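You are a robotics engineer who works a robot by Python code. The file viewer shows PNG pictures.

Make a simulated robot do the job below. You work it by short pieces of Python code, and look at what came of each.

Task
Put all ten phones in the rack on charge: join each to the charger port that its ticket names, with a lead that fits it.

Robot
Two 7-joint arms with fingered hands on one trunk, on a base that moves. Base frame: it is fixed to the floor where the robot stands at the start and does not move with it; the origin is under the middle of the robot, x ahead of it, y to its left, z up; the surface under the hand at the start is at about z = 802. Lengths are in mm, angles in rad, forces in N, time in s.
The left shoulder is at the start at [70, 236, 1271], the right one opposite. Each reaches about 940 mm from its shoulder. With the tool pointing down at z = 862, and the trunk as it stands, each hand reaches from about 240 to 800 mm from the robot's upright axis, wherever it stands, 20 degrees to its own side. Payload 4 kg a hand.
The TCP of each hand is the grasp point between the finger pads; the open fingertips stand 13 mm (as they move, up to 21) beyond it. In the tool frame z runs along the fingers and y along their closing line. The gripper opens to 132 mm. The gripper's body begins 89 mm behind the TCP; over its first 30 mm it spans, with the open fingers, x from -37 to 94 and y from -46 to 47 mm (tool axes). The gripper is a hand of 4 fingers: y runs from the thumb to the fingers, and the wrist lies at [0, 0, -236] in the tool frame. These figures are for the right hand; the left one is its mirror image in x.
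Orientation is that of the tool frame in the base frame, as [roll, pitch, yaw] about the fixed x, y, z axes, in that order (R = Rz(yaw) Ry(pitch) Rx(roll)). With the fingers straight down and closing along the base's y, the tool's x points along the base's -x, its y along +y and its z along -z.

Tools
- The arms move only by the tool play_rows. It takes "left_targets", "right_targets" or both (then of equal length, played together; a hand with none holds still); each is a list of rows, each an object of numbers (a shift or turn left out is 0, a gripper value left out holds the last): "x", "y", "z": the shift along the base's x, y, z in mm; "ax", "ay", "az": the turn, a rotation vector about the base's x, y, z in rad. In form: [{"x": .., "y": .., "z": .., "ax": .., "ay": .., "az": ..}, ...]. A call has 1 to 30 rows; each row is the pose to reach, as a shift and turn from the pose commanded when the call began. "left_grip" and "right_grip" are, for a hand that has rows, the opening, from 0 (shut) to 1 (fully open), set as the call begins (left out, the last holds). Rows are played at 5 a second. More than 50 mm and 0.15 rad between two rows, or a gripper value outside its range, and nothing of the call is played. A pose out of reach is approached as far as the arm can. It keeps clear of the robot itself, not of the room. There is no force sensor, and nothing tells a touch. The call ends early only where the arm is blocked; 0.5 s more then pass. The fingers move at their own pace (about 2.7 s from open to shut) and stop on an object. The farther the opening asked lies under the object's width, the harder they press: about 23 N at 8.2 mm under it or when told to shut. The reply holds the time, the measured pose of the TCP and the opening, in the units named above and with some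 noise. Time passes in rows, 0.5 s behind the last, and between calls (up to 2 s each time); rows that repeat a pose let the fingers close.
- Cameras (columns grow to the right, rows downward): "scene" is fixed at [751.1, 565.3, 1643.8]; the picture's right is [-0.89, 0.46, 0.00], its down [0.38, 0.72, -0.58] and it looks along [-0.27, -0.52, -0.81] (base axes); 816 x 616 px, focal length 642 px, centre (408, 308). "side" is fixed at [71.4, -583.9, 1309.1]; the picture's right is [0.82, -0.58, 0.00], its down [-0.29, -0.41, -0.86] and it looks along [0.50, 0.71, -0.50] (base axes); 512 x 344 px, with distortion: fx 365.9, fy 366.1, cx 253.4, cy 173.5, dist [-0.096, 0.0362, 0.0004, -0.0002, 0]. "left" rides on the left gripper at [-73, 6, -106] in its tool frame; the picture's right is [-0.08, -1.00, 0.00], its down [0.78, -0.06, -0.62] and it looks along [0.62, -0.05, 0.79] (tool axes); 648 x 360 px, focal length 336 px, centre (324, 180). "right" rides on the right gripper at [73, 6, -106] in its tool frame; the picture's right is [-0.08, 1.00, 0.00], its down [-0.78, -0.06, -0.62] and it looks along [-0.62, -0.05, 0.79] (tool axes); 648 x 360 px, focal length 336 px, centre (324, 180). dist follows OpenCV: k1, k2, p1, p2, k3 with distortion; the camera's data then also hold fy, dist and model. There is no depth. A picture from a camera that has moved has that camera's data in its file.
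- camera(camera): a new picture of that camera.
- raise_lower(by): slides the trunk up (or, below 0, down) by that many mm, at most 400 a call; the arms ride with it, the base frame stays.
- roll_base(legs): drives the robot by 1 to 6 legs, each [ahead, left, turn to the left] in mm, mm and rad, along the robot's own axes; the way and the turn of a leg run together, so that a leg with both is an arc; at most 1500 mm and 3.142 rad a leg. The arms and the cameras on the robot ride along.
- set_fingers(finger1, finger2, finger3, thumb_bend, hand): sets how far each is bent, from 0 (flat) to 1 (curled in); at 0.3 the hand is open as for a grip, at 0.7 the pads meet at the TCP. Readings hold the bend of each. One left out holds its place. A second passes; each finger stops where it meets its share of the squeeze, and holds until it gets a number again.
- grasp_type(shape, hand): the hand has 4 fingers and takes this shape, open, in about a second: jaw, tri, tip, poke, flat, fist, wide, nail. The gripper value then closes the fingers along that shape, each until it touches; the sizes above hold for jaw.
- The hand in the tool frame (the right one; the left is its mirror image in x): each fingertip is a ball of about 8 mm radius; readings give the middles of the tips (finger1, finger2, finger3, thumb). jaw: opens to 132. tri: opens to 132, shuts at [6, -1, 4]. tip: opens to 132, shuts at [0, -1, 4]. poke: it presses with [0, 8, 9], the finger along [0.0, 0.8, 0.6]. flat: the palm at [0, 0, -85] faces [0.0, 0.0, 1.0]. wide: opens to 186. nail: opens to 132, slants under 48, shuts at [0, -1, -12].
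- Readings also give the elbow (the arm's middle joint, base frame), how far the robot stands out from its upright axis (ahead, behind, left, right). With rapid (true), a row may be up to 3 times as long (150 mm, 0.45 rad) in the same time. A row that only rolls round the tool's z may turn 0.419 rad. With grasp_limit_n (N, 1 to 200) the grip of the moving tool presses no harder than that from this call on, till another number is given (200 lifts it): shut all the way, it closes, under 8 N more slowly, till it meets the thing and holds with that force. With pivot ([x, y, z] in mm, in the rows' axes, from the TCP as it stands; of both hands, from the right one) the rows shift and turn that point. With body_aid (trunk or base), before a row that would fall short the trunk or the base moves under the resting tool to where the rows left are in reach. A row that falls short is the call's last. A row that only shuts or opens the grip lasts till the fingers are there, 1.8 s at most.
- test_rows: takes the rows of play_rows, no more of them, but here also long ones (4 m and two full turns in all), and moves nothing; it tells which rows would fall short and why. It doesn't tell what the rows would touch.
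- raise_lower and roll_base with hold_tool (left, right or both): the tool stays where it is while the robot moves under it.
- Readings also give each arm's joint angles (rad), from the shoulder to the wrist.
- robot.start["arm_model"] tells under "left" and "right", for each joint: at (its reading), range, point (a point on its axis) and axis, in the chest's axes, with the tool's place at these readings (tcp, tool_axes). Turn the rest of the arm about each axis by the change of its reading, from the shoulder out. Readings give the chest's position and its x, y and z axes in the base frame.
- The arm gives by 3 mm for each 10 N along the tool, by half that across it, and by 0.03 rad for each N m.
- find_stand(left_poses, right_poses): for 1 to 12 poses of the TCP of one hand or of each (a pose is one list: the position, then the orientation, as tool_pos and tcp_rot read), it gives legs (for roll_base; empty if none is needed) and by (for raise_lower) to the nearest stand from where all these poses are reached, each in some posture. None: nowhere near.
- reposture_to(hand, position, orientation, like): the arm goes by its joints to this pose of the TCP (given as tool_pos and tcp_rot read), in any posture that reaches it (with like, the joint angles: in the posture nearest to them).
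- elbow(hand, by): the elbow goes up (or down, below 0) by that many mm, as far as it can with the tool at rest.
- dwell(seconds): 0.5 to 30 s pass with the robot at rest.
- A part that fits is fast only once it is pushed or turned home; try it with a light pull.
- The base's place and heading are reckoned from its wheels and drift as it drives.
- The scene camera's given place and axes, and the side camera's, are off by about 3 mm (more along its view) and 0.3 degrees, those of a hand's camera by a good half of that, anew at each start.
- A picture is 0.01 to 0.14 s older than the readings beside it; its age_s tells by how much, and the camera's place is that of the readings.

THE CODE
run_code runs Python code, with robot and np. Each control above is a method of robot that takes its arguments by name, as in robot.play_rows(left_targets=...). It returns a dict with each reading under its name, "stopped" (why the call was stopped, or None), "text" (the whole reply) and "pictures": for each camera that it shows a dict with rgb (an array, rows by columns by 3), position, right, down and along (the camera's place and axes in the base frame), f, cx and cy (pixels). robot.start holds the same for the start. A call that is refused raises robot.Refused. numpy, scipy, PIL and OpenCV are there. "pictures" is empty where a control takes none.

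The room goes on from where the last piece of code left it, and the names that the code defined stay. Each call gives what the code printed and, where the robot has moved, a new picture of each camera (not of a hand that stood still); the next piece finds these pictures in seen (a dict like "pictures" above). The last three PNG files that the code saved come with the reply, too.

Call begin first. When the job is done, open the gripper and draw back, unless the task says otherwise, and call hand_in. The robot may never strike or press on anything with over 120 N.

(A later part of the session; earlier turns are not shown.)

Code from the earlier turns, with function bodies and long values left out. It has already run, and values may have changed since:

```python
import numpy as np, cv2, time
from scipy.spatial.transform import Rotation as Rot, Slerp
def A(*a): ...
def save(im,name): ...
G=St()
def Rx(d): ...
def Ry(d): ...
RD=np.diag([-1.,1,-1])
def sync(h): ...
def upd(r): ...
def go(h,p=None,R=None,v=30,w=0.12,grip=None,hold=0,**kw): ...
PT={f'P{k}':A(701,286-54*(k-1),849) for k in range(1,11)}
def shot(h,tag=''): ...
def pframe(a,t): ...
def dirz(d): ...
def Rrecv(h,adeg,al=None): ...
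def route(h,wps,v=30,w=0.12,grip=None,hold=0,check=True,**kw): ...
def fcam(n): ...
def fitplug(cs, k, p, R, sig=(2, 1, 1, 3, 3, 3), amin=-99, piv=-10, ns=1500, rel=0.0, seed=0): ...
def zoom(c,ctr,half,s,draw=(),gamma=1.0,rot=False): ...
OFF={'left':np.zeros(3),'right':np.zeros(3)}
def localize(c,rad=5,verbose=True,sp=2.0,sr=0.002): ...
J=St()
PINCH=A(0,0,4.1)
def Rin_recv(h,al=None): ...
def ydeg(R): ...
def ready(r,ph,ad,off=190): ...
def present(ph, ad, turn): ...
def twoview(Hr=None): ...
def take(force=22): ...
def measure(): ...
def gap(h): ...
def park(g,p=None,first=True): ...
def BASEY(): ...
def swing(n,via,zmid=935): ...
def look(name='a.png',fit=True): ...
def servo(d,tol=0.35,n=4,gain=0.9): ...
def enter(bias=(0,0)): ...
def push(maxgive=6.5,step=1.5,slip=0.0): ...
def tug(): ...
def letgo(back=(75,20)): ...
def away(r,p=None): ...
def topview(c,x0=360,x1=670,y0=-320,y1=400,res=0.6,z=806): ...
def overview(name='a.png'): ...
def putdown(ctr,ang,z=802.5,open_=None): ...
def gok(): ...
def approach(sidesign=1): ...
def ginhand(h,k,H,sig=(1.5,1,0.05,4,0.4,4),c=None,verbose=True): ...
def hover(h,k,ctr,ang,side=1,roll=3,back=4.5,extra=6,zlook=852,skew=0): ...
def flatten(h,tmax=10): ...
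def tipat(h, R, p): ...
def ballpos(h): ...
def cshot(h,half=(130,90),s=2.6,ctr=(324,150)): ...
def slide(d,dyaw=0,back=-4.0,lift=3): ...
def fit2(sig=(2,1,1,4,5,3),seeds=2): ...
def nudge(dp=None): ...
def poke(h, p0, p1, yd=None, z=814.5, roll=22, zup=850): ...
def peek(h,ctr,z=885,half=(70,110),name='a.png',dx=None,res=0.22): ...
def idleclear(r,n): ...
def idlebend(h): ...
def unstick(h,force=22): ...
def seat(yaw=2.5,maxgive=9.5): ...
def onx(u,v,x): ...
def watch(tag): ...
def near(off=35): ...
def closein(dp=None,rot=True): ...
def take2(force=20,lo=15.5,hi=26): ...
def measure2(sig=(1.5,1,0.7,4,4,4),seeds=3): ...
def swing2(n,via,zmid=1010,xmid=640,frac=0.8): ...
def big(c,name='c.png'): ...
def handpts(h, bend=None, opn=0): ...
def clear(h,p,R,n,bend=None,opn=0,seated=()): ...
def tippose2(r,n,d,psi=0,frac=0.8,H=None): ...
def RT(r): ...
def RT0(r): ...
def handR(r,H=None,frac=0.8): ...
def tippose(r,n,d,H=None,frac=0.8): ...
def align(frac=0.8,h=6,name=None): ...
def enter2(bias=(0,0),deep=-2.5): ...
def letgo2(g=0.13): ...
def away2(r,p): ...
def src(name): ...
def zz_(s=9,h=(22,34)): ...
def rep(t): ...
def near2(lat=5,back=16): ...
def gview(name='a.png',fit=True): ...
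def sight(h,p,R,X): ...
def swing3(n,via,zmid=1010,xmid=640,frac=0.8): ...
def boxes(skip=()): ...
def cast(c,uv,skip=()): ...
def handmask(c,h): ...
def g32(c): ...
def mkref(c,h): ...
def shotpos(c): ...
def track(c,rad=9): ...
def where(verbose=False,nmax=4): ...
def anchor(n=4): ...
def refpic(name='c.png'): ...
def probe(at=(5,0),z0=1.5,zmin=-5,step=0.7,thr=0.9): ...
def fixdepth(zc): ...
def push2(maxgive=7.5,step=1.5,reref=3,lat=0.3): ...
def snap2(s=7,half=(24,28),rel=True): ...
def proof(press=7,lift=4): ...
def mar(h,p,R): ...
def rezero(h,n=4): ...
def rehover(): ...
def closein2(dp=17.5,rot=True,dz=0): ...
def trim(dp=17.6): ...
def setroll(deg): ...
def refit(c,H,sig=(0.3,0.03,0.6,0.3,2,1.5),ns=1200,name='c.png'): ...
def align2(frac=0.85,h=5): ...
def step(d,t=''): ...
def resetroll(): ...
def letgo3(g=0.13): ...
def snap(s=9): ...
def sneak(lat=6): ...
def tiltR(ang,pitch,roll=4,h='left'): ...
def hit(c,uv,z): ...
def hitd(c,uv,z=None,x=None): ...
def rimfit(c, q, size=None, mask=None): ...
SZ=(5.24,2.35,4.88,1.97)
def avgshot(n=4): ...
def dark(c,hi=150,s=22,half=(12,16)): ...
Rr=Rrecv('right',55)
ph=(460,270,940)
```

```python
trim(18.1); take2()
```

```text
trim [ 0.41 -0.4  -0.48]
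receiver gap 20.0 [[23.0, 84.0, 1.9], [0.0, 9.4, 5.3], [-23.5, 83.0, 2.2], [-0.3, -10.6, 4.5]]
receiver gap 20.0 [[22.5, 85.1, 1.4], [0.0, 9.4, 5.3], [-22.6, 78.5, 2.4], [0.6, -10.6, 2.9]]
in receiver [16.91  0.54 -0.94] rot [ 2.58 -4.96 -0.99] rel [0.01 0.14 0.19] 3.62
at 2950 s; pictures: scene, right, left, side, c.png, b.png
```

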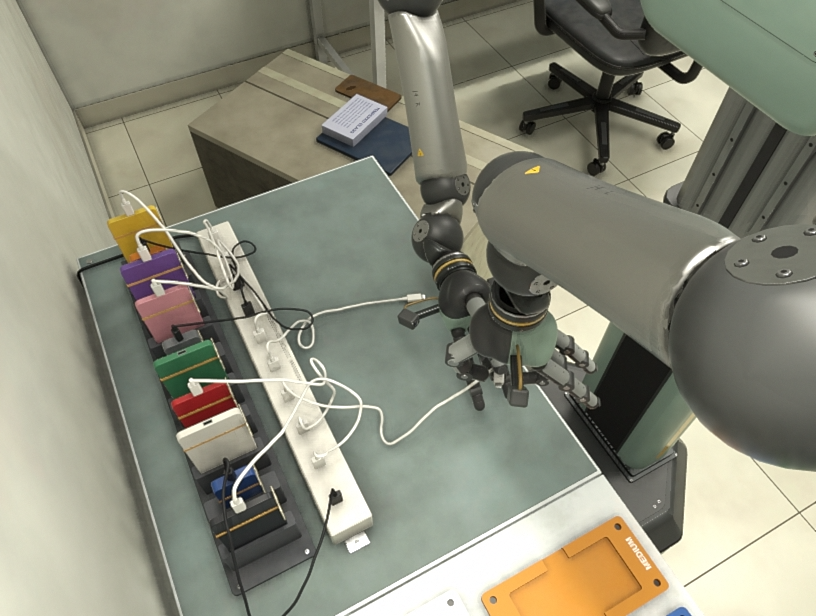

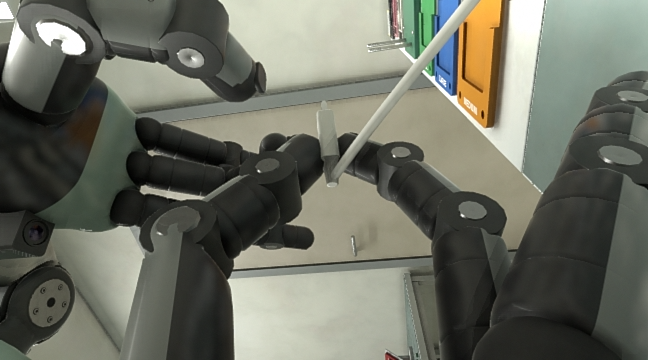

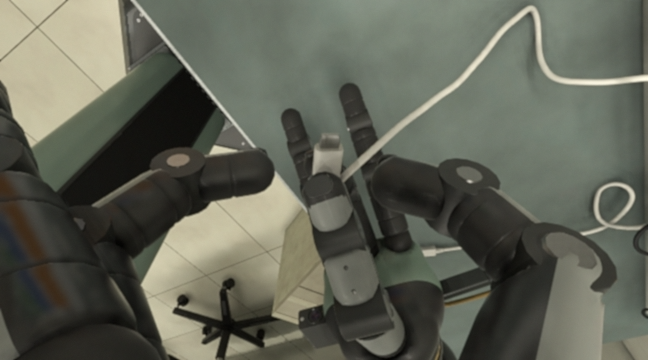

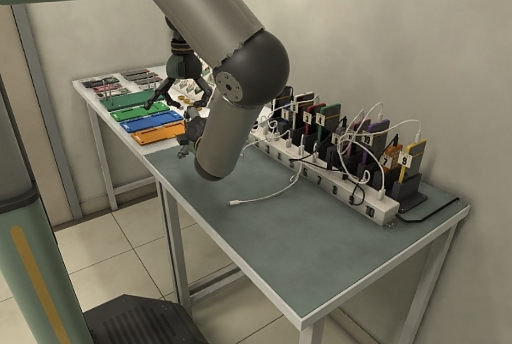

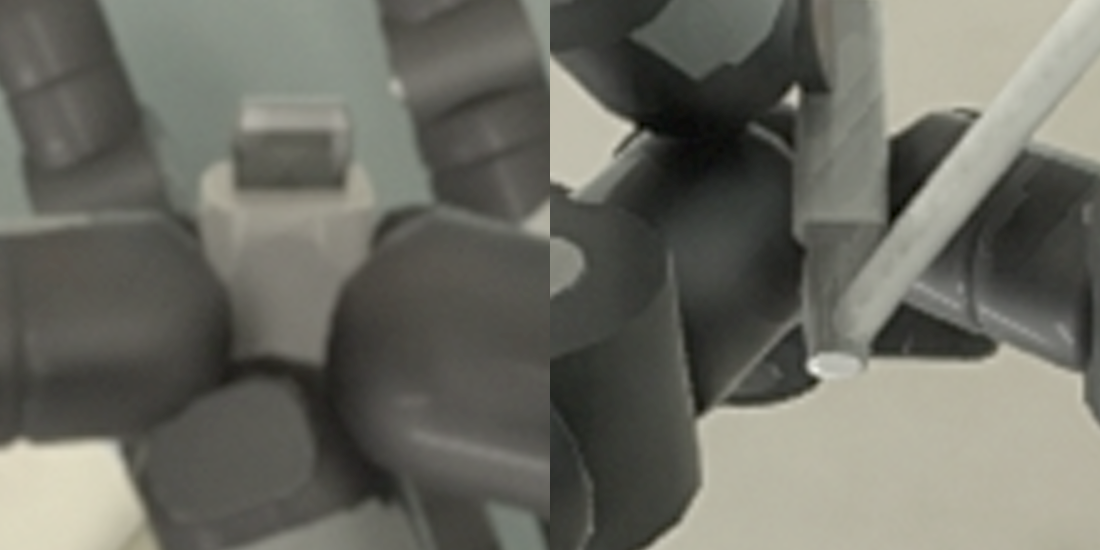

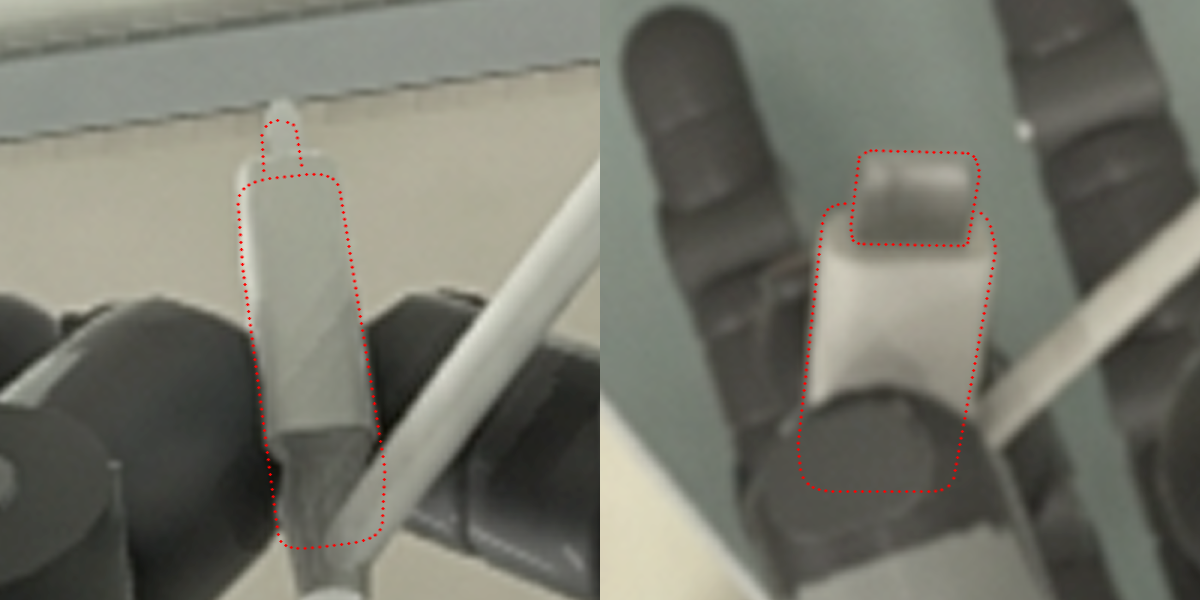

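```python
def remeasure(da=1.8,dw=0,sig=(0.8,1,0.5,3,3,3),rel_=1.5):
    cr,cg=J.pics; p,R=cr['tool']; H=J.H; k=J.k; out=[]
    for sd in range(3):
        pF,RF,x,s=fitplug([cr,cg],k,p+R@(H['p']+H['R']@A(da,dw,0)),R@H['R'],sig=sig,amin=[-99,-11],rel=rel_,piv=-17,seed=sd,ns=0 if sd==0 else 1500); print(x,round(s,2)); out.append((s,pF,RF,x))
    ims=[]
    for s,pF,RF,x in out[:2]:
        ims.append(np.hstack([zoom(cc,pF-6*RF[:,0],(35,45),5,[('plug',k,pF+x[6:]*n,RF)],gamma=0.8) for n,cc in enumerate((cr,cg))]))
    save(np.hstack(ims),'b.png')
    return [dict(p=R.T@(pF-p),R=R.T@RF,k=k) for s,pF,RF,x in out]
Hs=remeasure()
for H in Hs: print(H['R'].T@(H['p']-PINCH),np.degrees(Rot.from_matrix(Rin_recv('right').T@H['R']).as_rotvec()))
```

```text
[ 0.05  0.52 -0.04  0.22  0.23 -0.63  0.97  0.73  0.73] 3.68
[-0.1   0.22 -0.01  0.39  0.27  0.1  -0.55 -0.95  0.9 ] 3.75
[-0.07  0.25 -0.01  0.51  0.27  0.07 -0.55 -0.99  0.87] 3.75
[18.75  1.08 -0.97] [ 2.83 -4.72 -1.6 ]
[18.62  0.75 -0.95] [ 2.97 -4.7  -0.87]
[18.65  0.78 -0.95] [ 3.09 -4.7  -0.88]
at 2950 s; pictures: b.png
```

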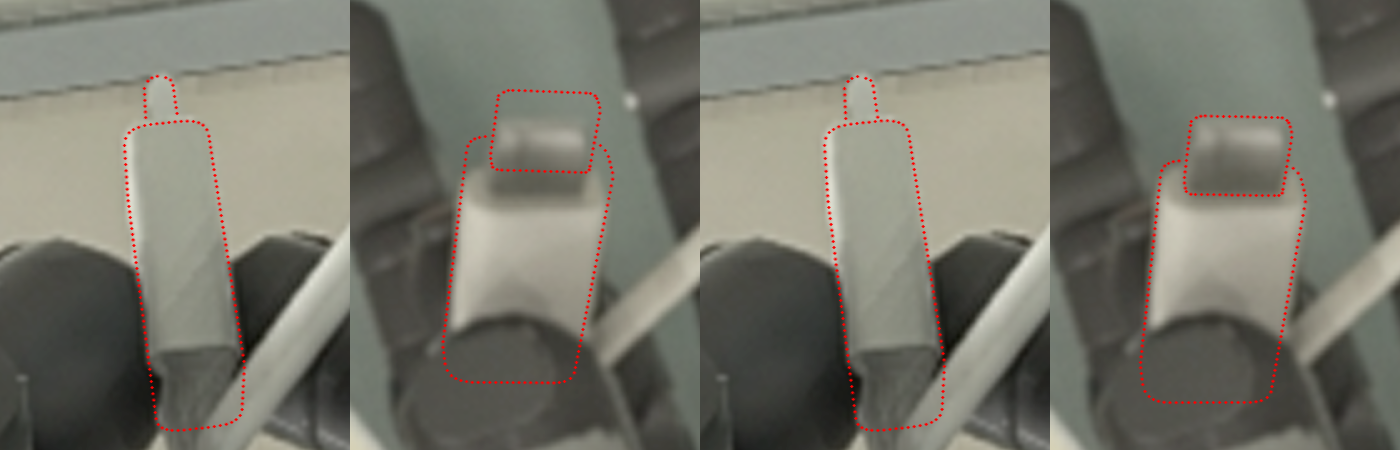

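```python
J.H=Hs[1]; setroll(1.5); park('left',(450,600,1040))
J.psi=0; J.ref=None; r='right'; n='green'; J.n=n; J.r=r
for d in [(-6,0,60),(0,0,0),(0,0,-7.5),(11,0,0)]:
    p,R=tippose(r,n,d); print(d,p,clear(r,p+OFF[r],R,n,None,0),mar(r,p,R))
print(G.last['right_bend'])
```

```text
(-6, 0, 60) [ 788.16   64.66 1053.05] [(69.7, 'plug_red', 'f2'), (75.8, 'green', 'thumb'), (78.0, 'white', 'f1')] (0.35, [0.45, -0.05, 0.04, 1.55, -0.8, -1.54, -0.8])
(0, 0, 0) [794.16  64.66 993.05] [(16.4, 'green', 'thumb'), (18.7, 'white', 'f1'), (27.6, 'plug_red', 'f2')] (0.53, [0.47, 0.13, -0.18, 1.41, -0.84, -1.3, -0.57])
(0, 0, -7.5) [794.16  64.66 985.55] [(9.2, 'green', 'thumb'), (11.5, 'white', 'f1'), (23.2, 'plug_red', 'f2')] (0.53, [0.45, 0.12, -0.18, 1.4, -0.76, -1.29, -0.64])
(11, 0, 0) [805.16  64.66 993.05] [(16.4, 'green', 'thumb'), (18.7, 'white', 'f1'), (27.5, 'plug_red', 'f2')] (0.54, [0.5, 0.14, -0.2, 1.36, -0.83, -1.27, -0.56])
[0.05, 0.7, 0.01, 0.69]
at 2956 s; pictures: scene, left, side
```

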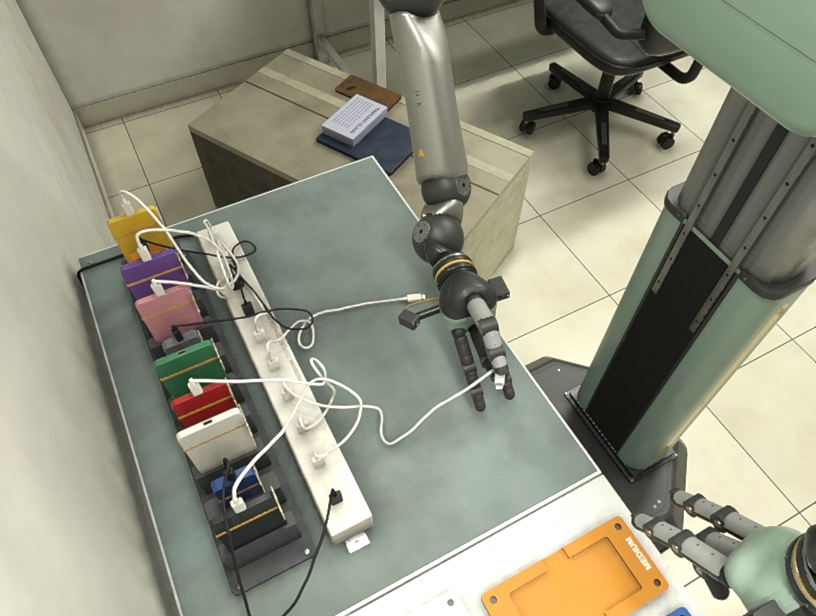

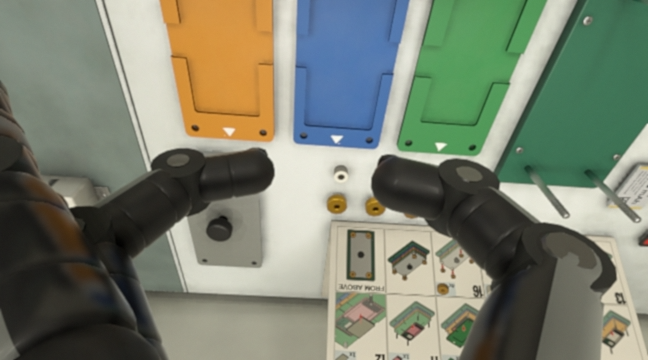

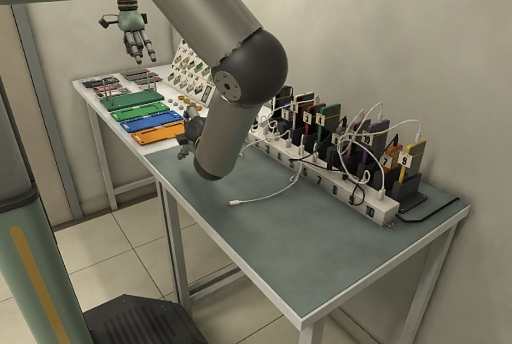

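```python
swing3(n,[(-8,0,60)],zmid=1045,xmid=620)
c=localize(shot(r),rad=6); big(c); save(zoom(fcam('scene'),(290,390),(130,100),4.5),'b.png')
```

```text
loc green:0.0 d [ 0.99  7.46 -0.55] [0. 0. 0.]
at 2972 s; pictures: scene, right, side, c.png, b.png
```

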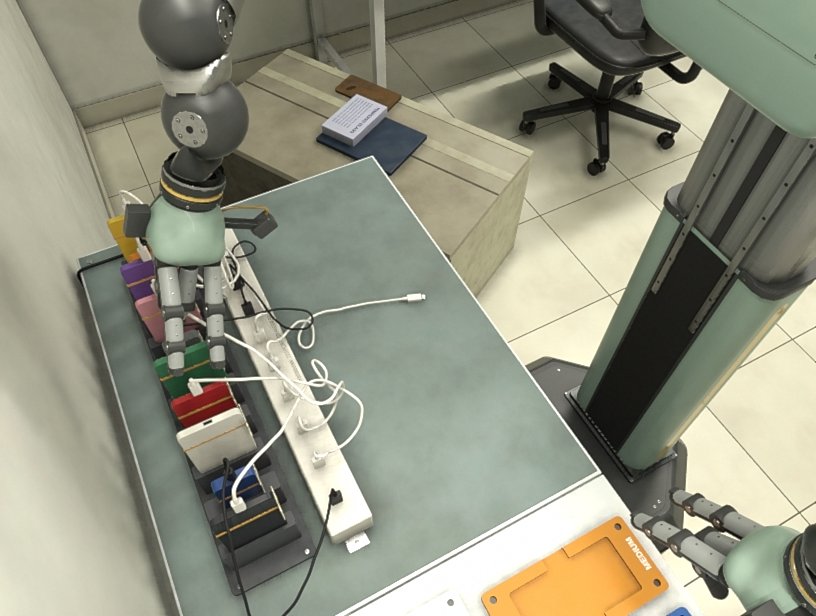

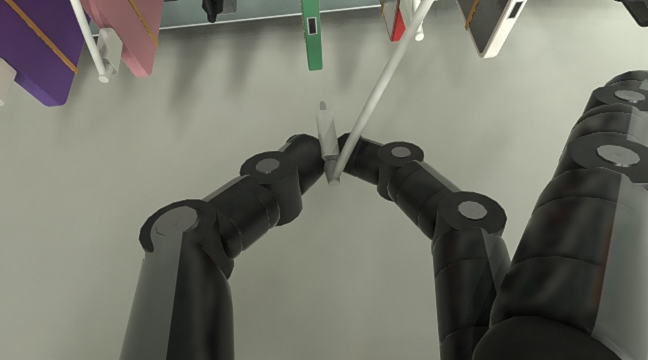

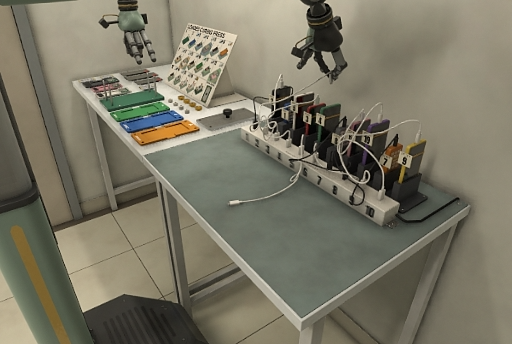

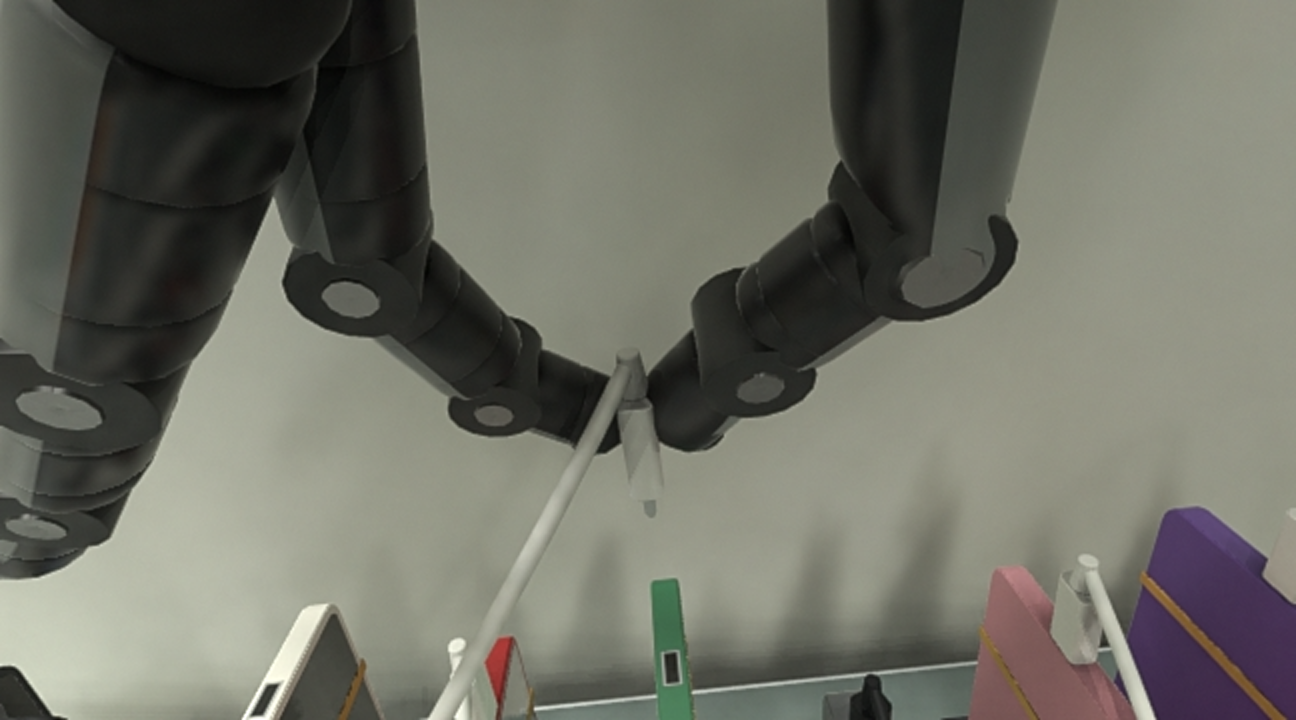

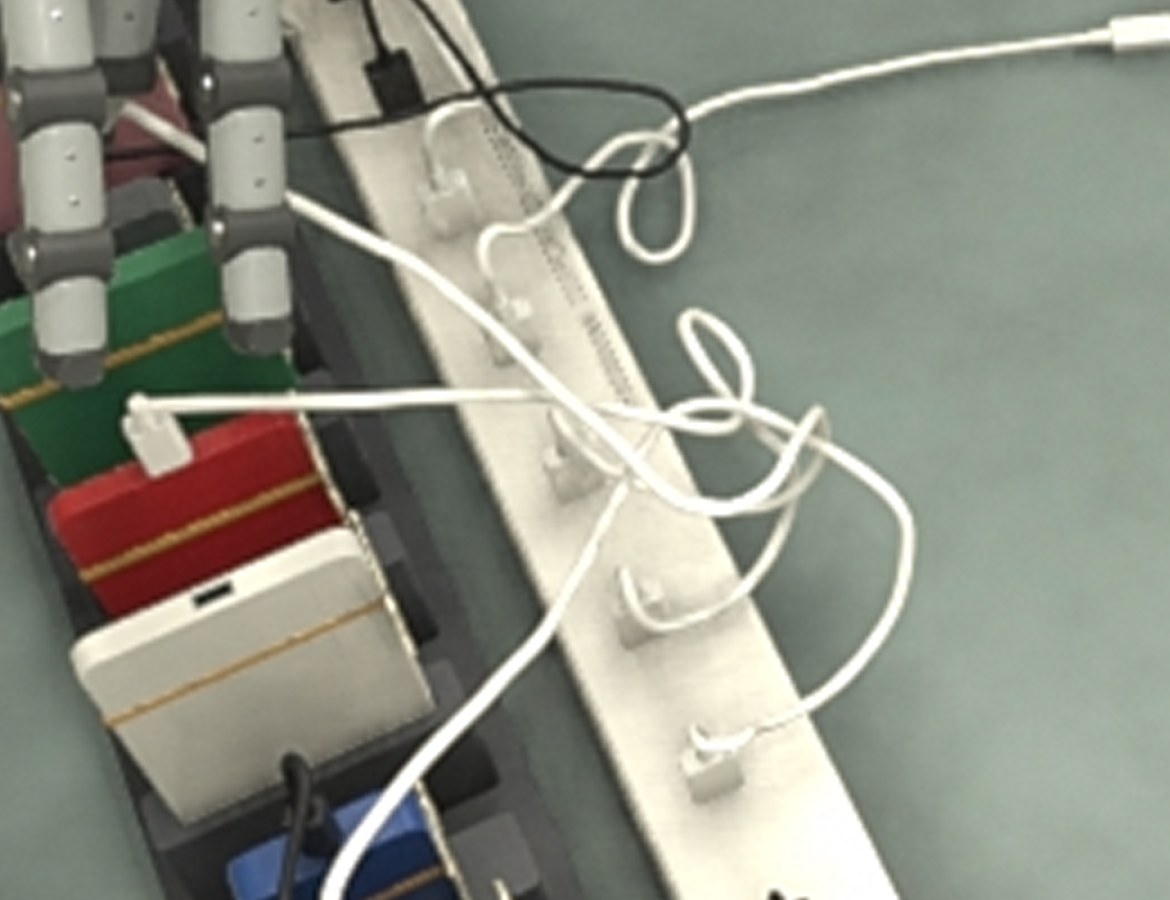

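```python
go(r,*tippose(r,n,(-2,0,25)),v=7); go(r,hold=1); look('c.png'); J.H=J.Hn
where(nmax=1); servo(A(0,0,12),tol=0.6,n=2); align2(h=7)
servo(A(11,0,4.5),tol=0.6,n=2); anchor(1)
zc=probe(at=(11,0),z0=3); print(zc)
```

```text
loc green:0.1 white:0.1 d [-0.2   6.83 -0.63] [-0.12  0.01  0.13]
fit [ 0.   -0.   -0.19 -0.24 -1.3  -1.01] 4.2
tip-socket [-3.62  1.2  26.05] tilt [-2.22  0.85  0.1 ]
at [-0.45 -0.48 12.35] lag [0.77 7.2  0.63] n 2
aligned [0.21 0.19 6.95] [-1.16  0.37  0.1 ] 2
at [10.8   0.21  3.96] lag [0.57 7.6  0.01] n 2
loc green:0.1 white:0.1 d [0.07 7.21 0.26] [-0.14 -0.    0.14]
anchor sd [0. 0. 0.] features 39
[10.79  0.21  3.96] 35
at [10.79  0.21  3.96] lag [0.56 7.6  0.01] n 35
at [11.19 -0.24  2.99] lag [ 0.04  7.27 -0.21] n 28
[11.02  0.37  2.02] give [-0.12  0.54 -0.28] 24
[11.75  0.51  1.15] give [ 0.6   0.69 -0.45] 19
[10.95  0.25  1.29] give [-0.18  0.43  0.4 ] 22
[11.14  0.45  0.  ] give [ 0.    0.62 -0.19] 19
[11.82  0.57 -0.65] give [ 0.66  0.76 -0.14] 16
[11.36  0.39 -0.62] give [0.21 0.55 0.58] 12
[11.25  0.26 -0.6 ] give [0.13 0.42 1.31] 12
-0.5976227164126158
at 2989 s; pictures: scene, right, side, c.png, b.png
```

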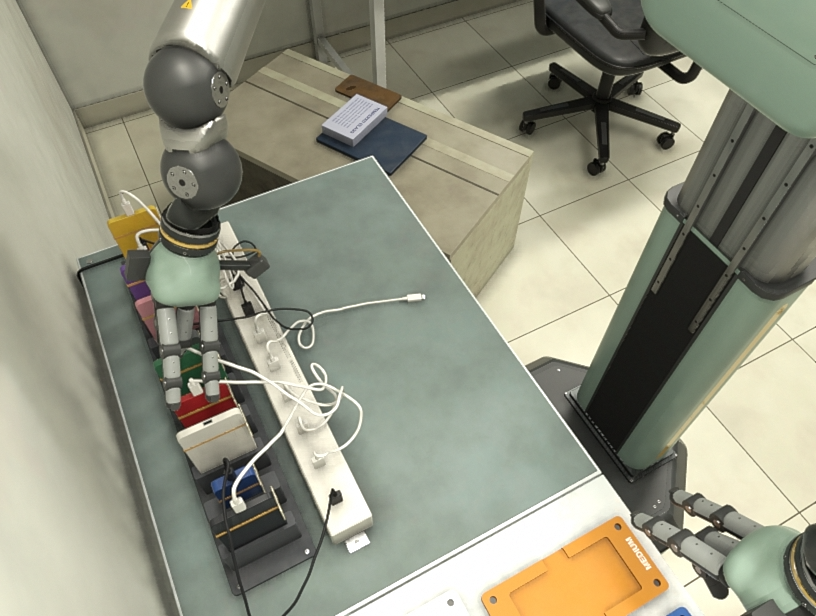

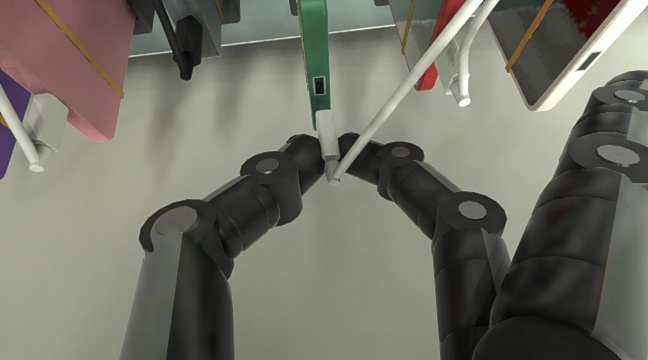

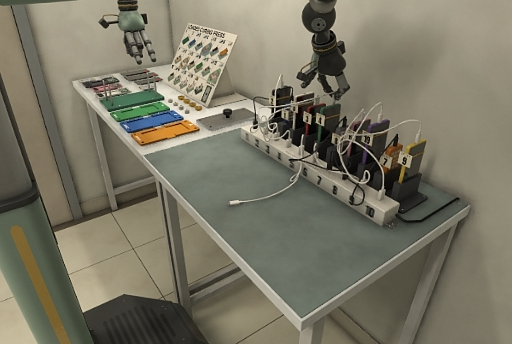

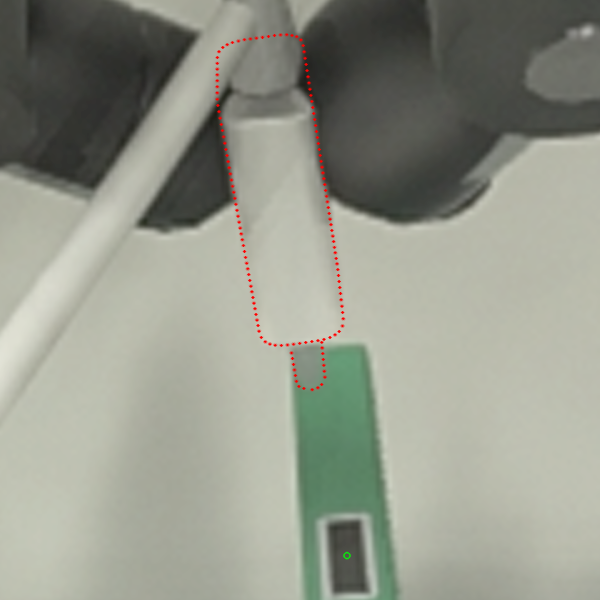

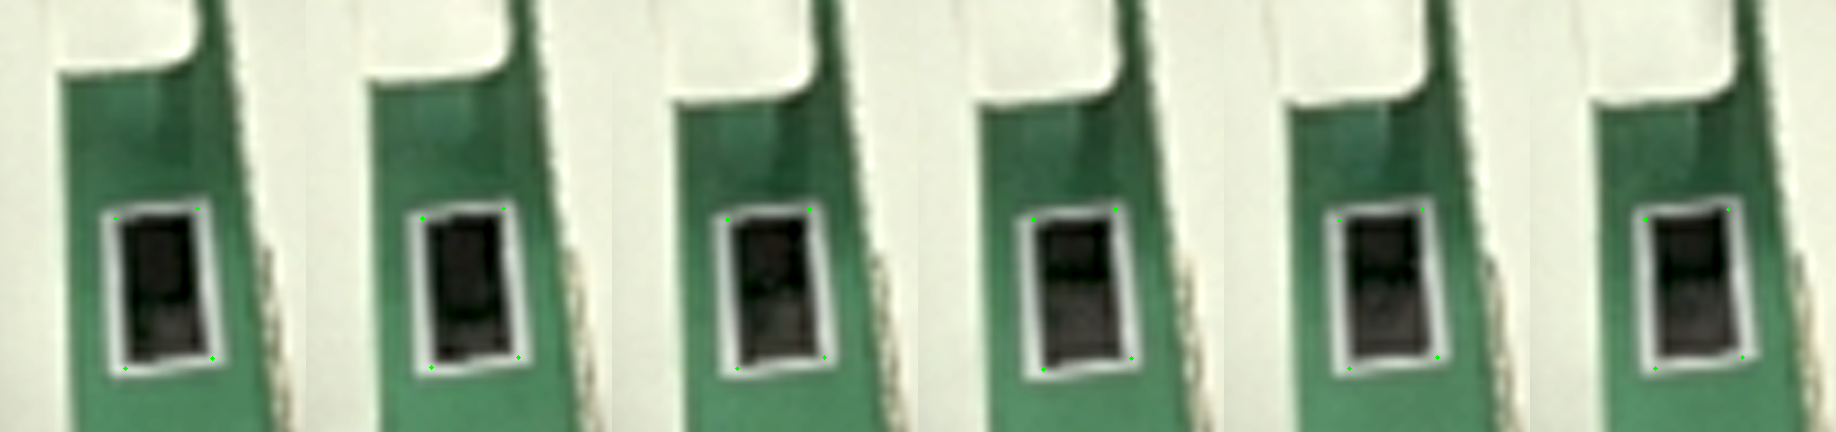

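```python
fixdepth(-0.6)
servo(A(5,0,4.5),tol=0.5,n=2); anchor(1); print(rimfit(J.c,PT[n],size=SZ),PT[n])
servo(A(0,0,2.5),tol=0.35,n=3); mkref(J.c,r); where(); print(J.e,J.rr); save(dark(J.c,hi=220),'a.png')
```

```text
shifted [-0.77 -0.03  0.6 ] now [10.57  0.45  2.03]
at [4.92 0.44 4.31] lag [-0.22  8.16  0.15] n 14
loc green:0.1 white:0.1 d [0.32 6.06 1.84] [-0.13 -0.01  0.12]
anchor sd [0. 0. 0.] features 45
[4.87 0.23 4.05] 34
(array([798.  ,  72.47, 963.84]), array([5.24, 2.35, 4.88, 1.97]), np.float64(17.8)) [798.    72.47 963.84]
at [-0.31 -0.27  1.98] lag [0.08 8.09 0.02] n 11
[-0.31 -0.29  1.98] [-1.26  0.5  -0.1 ]
at 2993 s; pictures: scene, right, side, a.png
```

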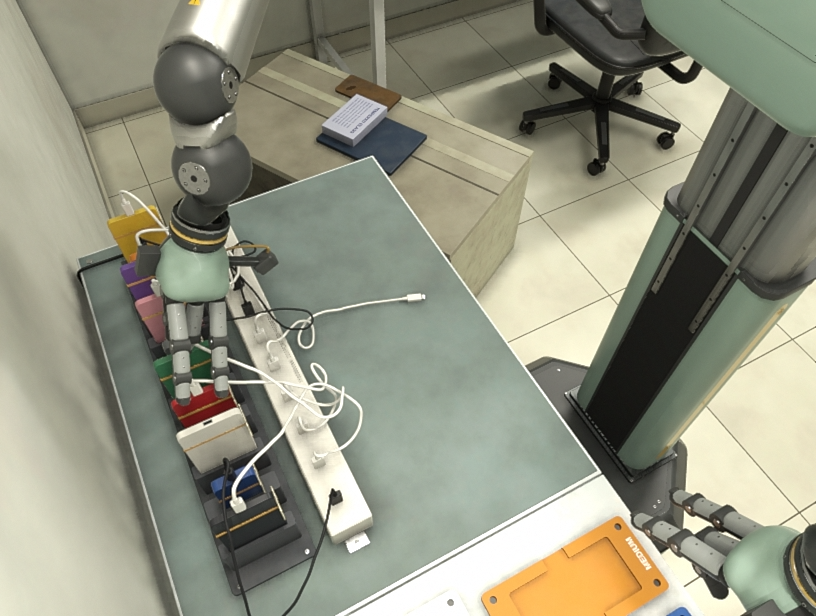

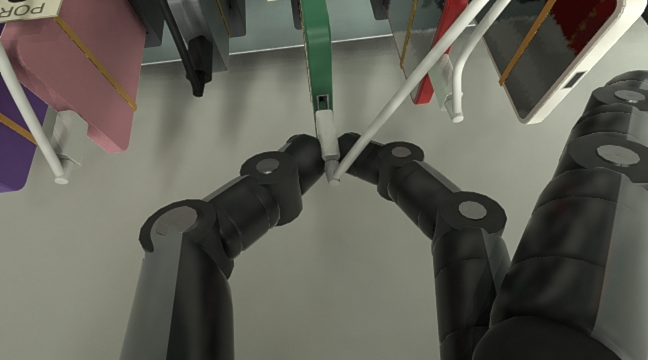

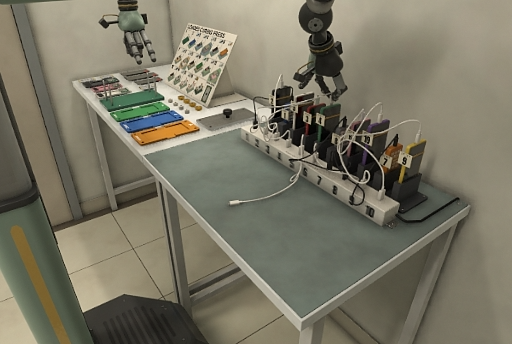

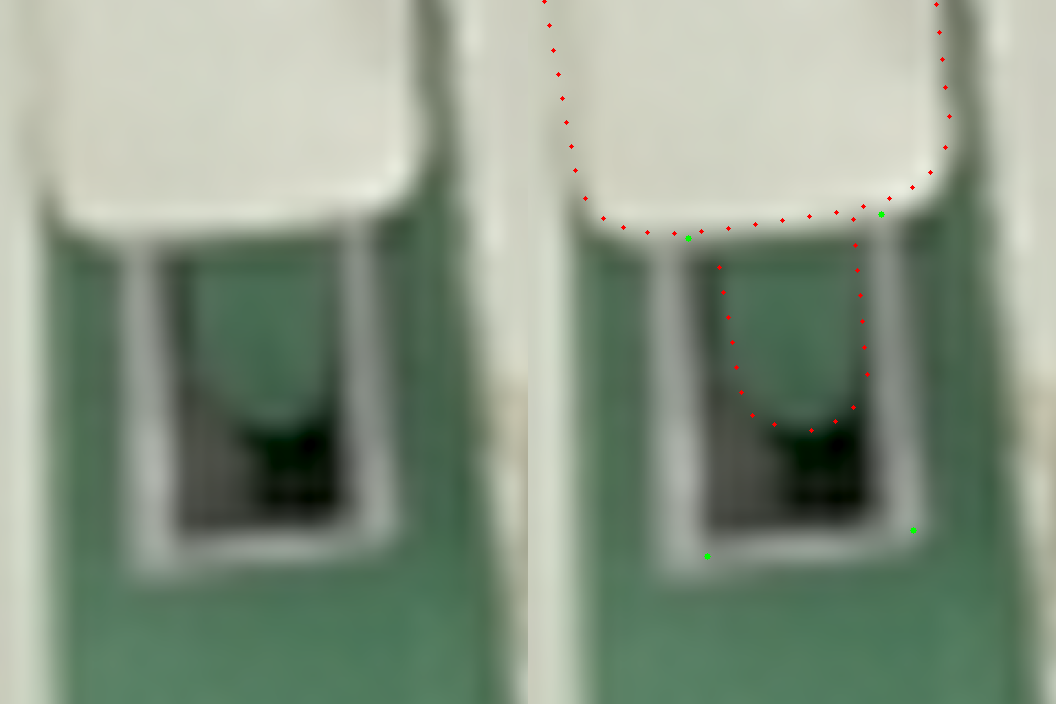

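```python
def enter3(b,n=3):
    J.ims=[]; servo(A(b[0],b[1],0.9),tol=0.22,n=4,gain=0.8); J.ims.append(snap()); J.b0=J.lag.copy(); im0=dark(J.c,hi=220)
    for i in range(n):
        step((0.5*(b[0]-J.e[0]),0.5*(b[1]-J.e[1]),-1.1))
    save(np.hstack(J.ims[-5:]),'a.png'); save(np.hstack([im0[:,528:],dark(J.c,hi=220)]),'b.png')
enter3((-0.15,0.39))
```

```text
at [-0.95  0.59  0.68] lag [0.17 7.87 0.64] n 25
 [-0.62  0.18 -0.39] give [-0.07 -0.35  0.04] 23
 [-0.26  0.32 -0.64] give [ 0.08 -0.32  0.89] 21
 [-0.6   1.11 -1.11] give [-0.33  0.44  1.51] 19
at 2999 s; pictures: scene, right, side, a.png, b.png
```

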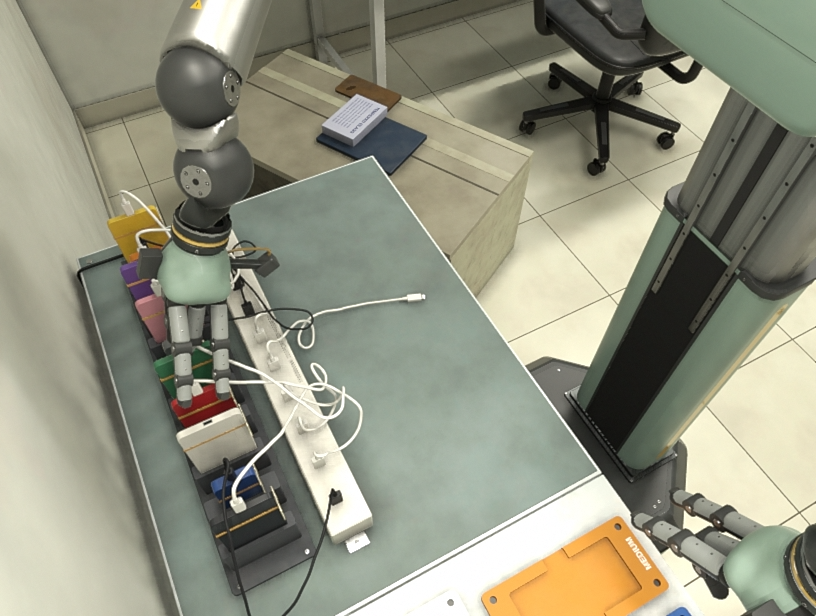

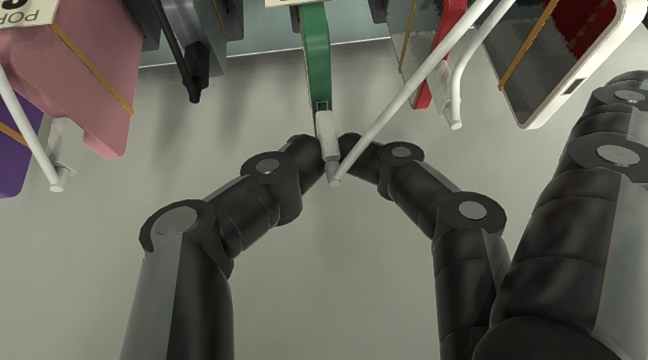

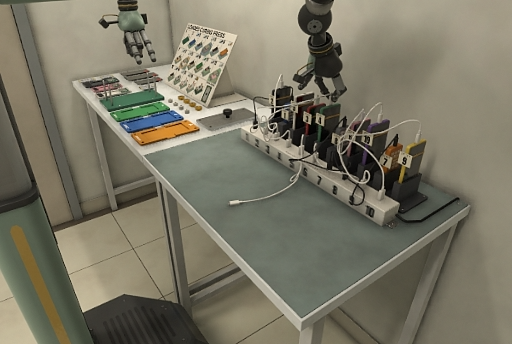

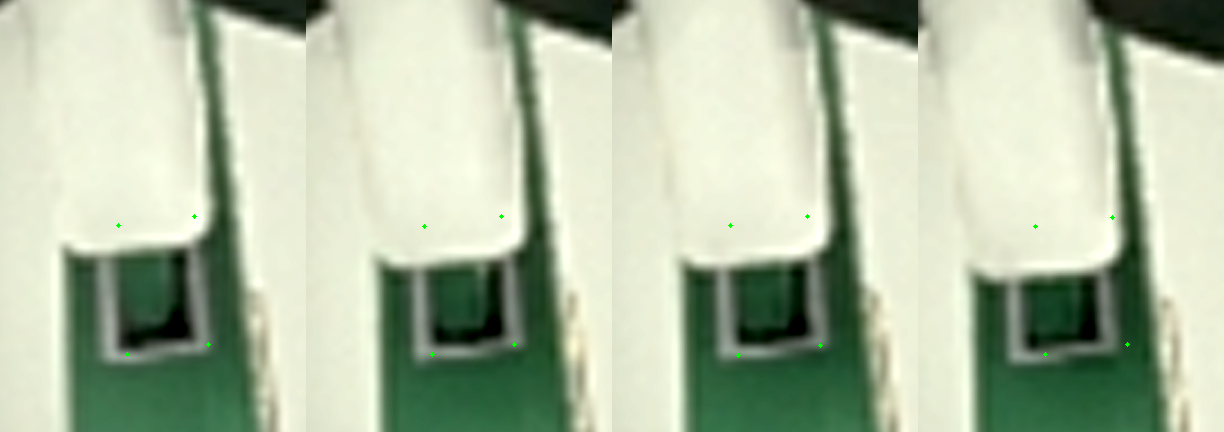

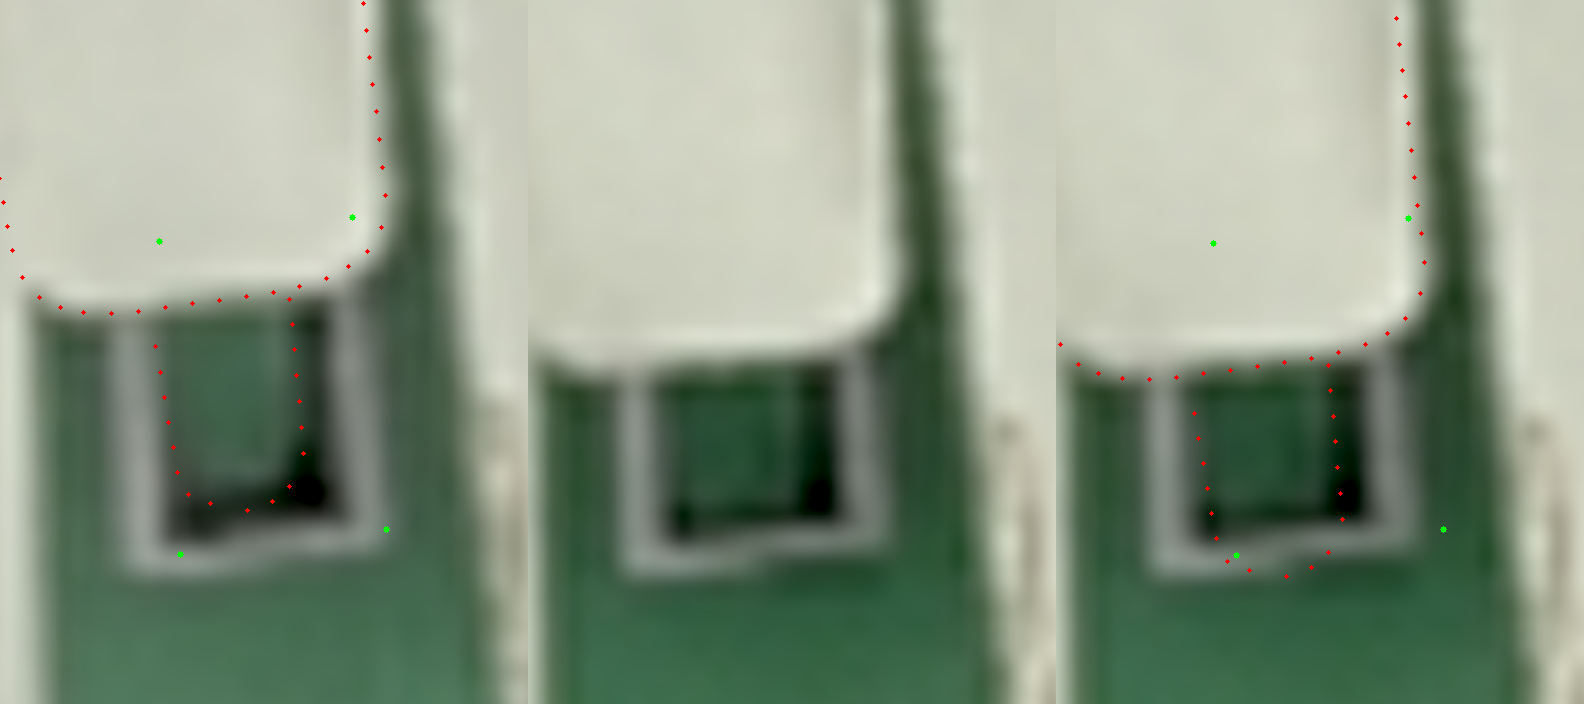

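```python
step((0.2,-0.3,0)); mkref(J.c,r); ok=push2(lat=0,step=1.3,maxgive=7.5); print(ok)
```

```text
[-0.37  0.71 -1.33] give [-0.29  0.32  1.29] 19
push [ 0.28  1.19 -1.92] give 2.0 30
push [ 1.15  1.6  -2.81] give 2.4 25
push [ 0.93  0.99 -3.07] give 3.4 25
push [ 0.65  1.32 -3.71] give 4.1 19
push [ 1.14  1.57 -4.5 ] give 4.6 15
push [ 1.52  1.19 -4.9 ] give 5.5 15
push [ 1.09  1.39 -7.41] give 4.3 14
push [ 1.32  1.67 -7.77] give 5.2 13
relaxed [-0.2   0.97 -6.97] give [-0.09  0.51  0.8 ]
True
at 3008 s; pictures: scene, right, side, b.png
```

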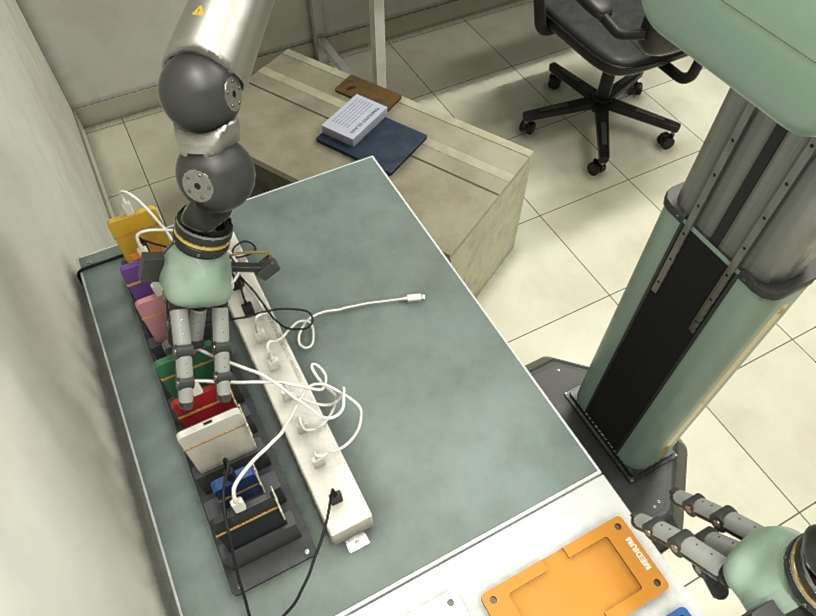

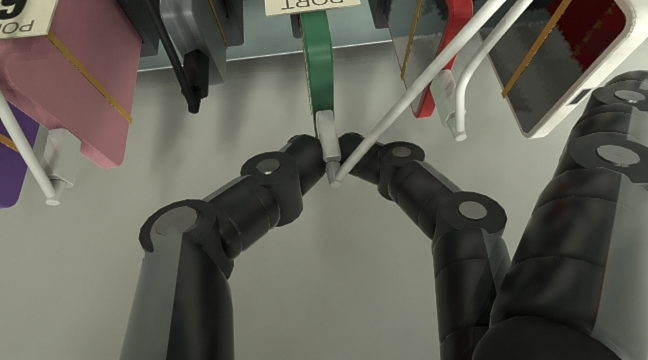

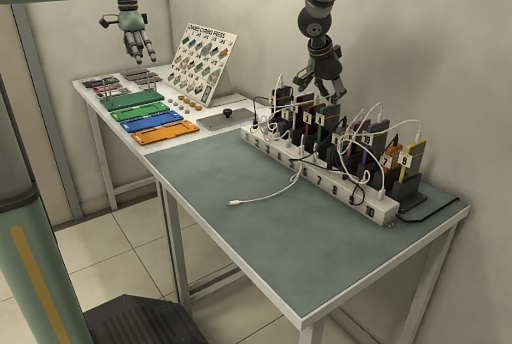

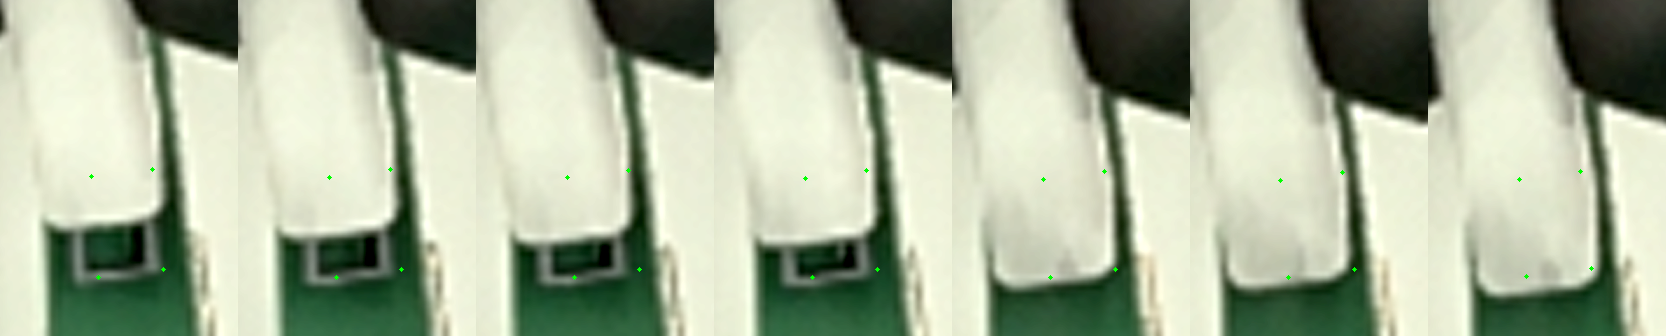

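```python
mkref(J.c,r); proof(6,4)
```

```text
now [-0.2   0.95 -6.97] give [-0.1  0.5  0.8] 35
press [ 0.81  0.97 -7.82] give [0.77 0.43 5.95] 23
back [ 0.37  0.96 -7.22] give [0.46 0.49 0.55] 28
up [ 0.3   0.71 -4.64] give [ 0.33  0.25 -0.86] 15
rest [ 0.72  0.29 -7.1 ] give [ 0.77 -0.17  0.68] 23
at 3015 s; pictures: scene, side, a.png
```

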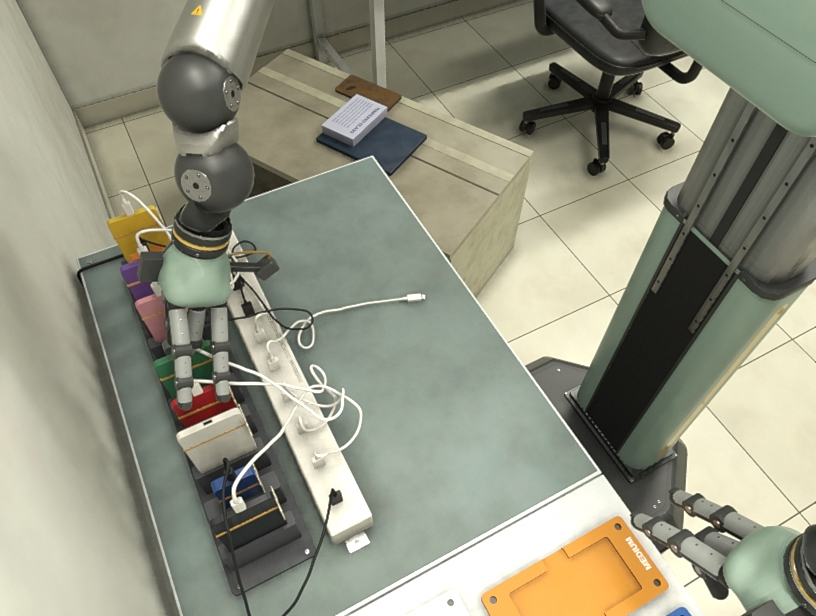

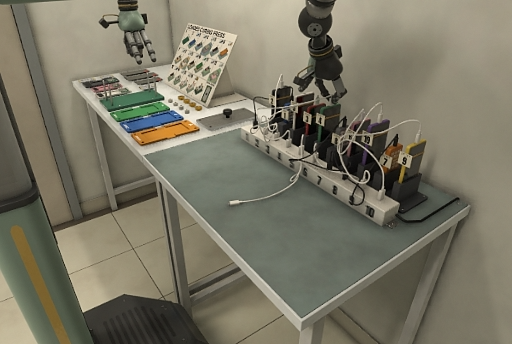

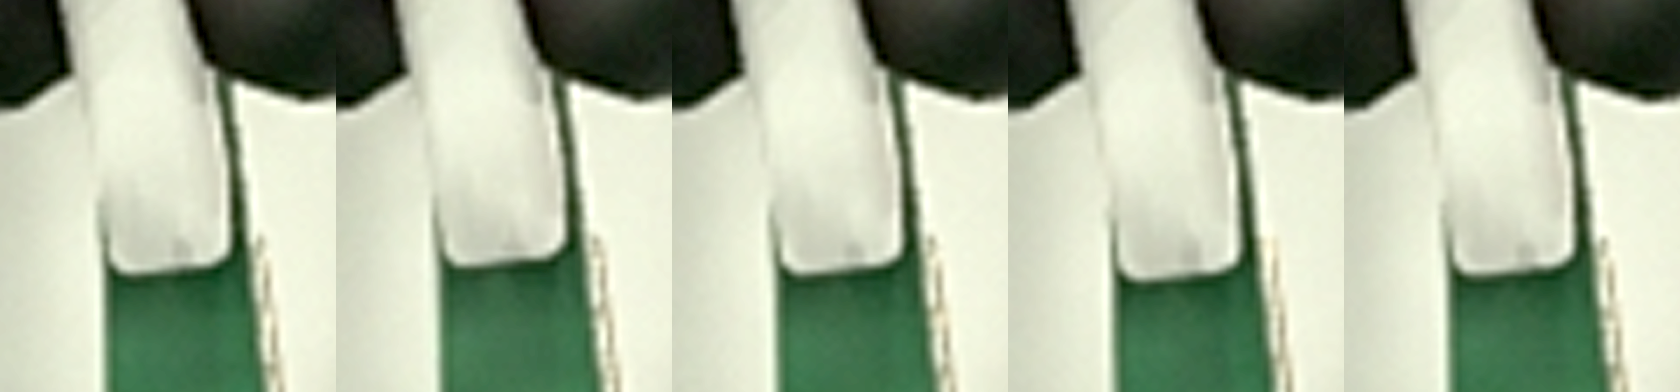

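```python
letgo3()
p0,R0=G.cmd[r]; route(r,[(A(620,40,1100),R0),(A(500,-60,1070),RD)],v=30,w=0.1,hold=1)
upd(robot.roll_base(legs=[[-15,-75,0]])); print(G.last['robot x, y, heading'])
sync('left'); sync('right'); rezero('left'); rezero('right')
overview('a.png'); save(zoom(fcam('scene'),(300,350),(150,110),4),'b.png')
```

```text
[105.3, 144.7, 0.004]
rezero left [-0.42  2.8  -2.02] [-0.11  0.06  0.11]
rezero right [0.9 4.  0.7] [-0.11  0.11  0.11]
at 3030 s; pictures: scene, right, left, side, c.png, a.png, b.png
```

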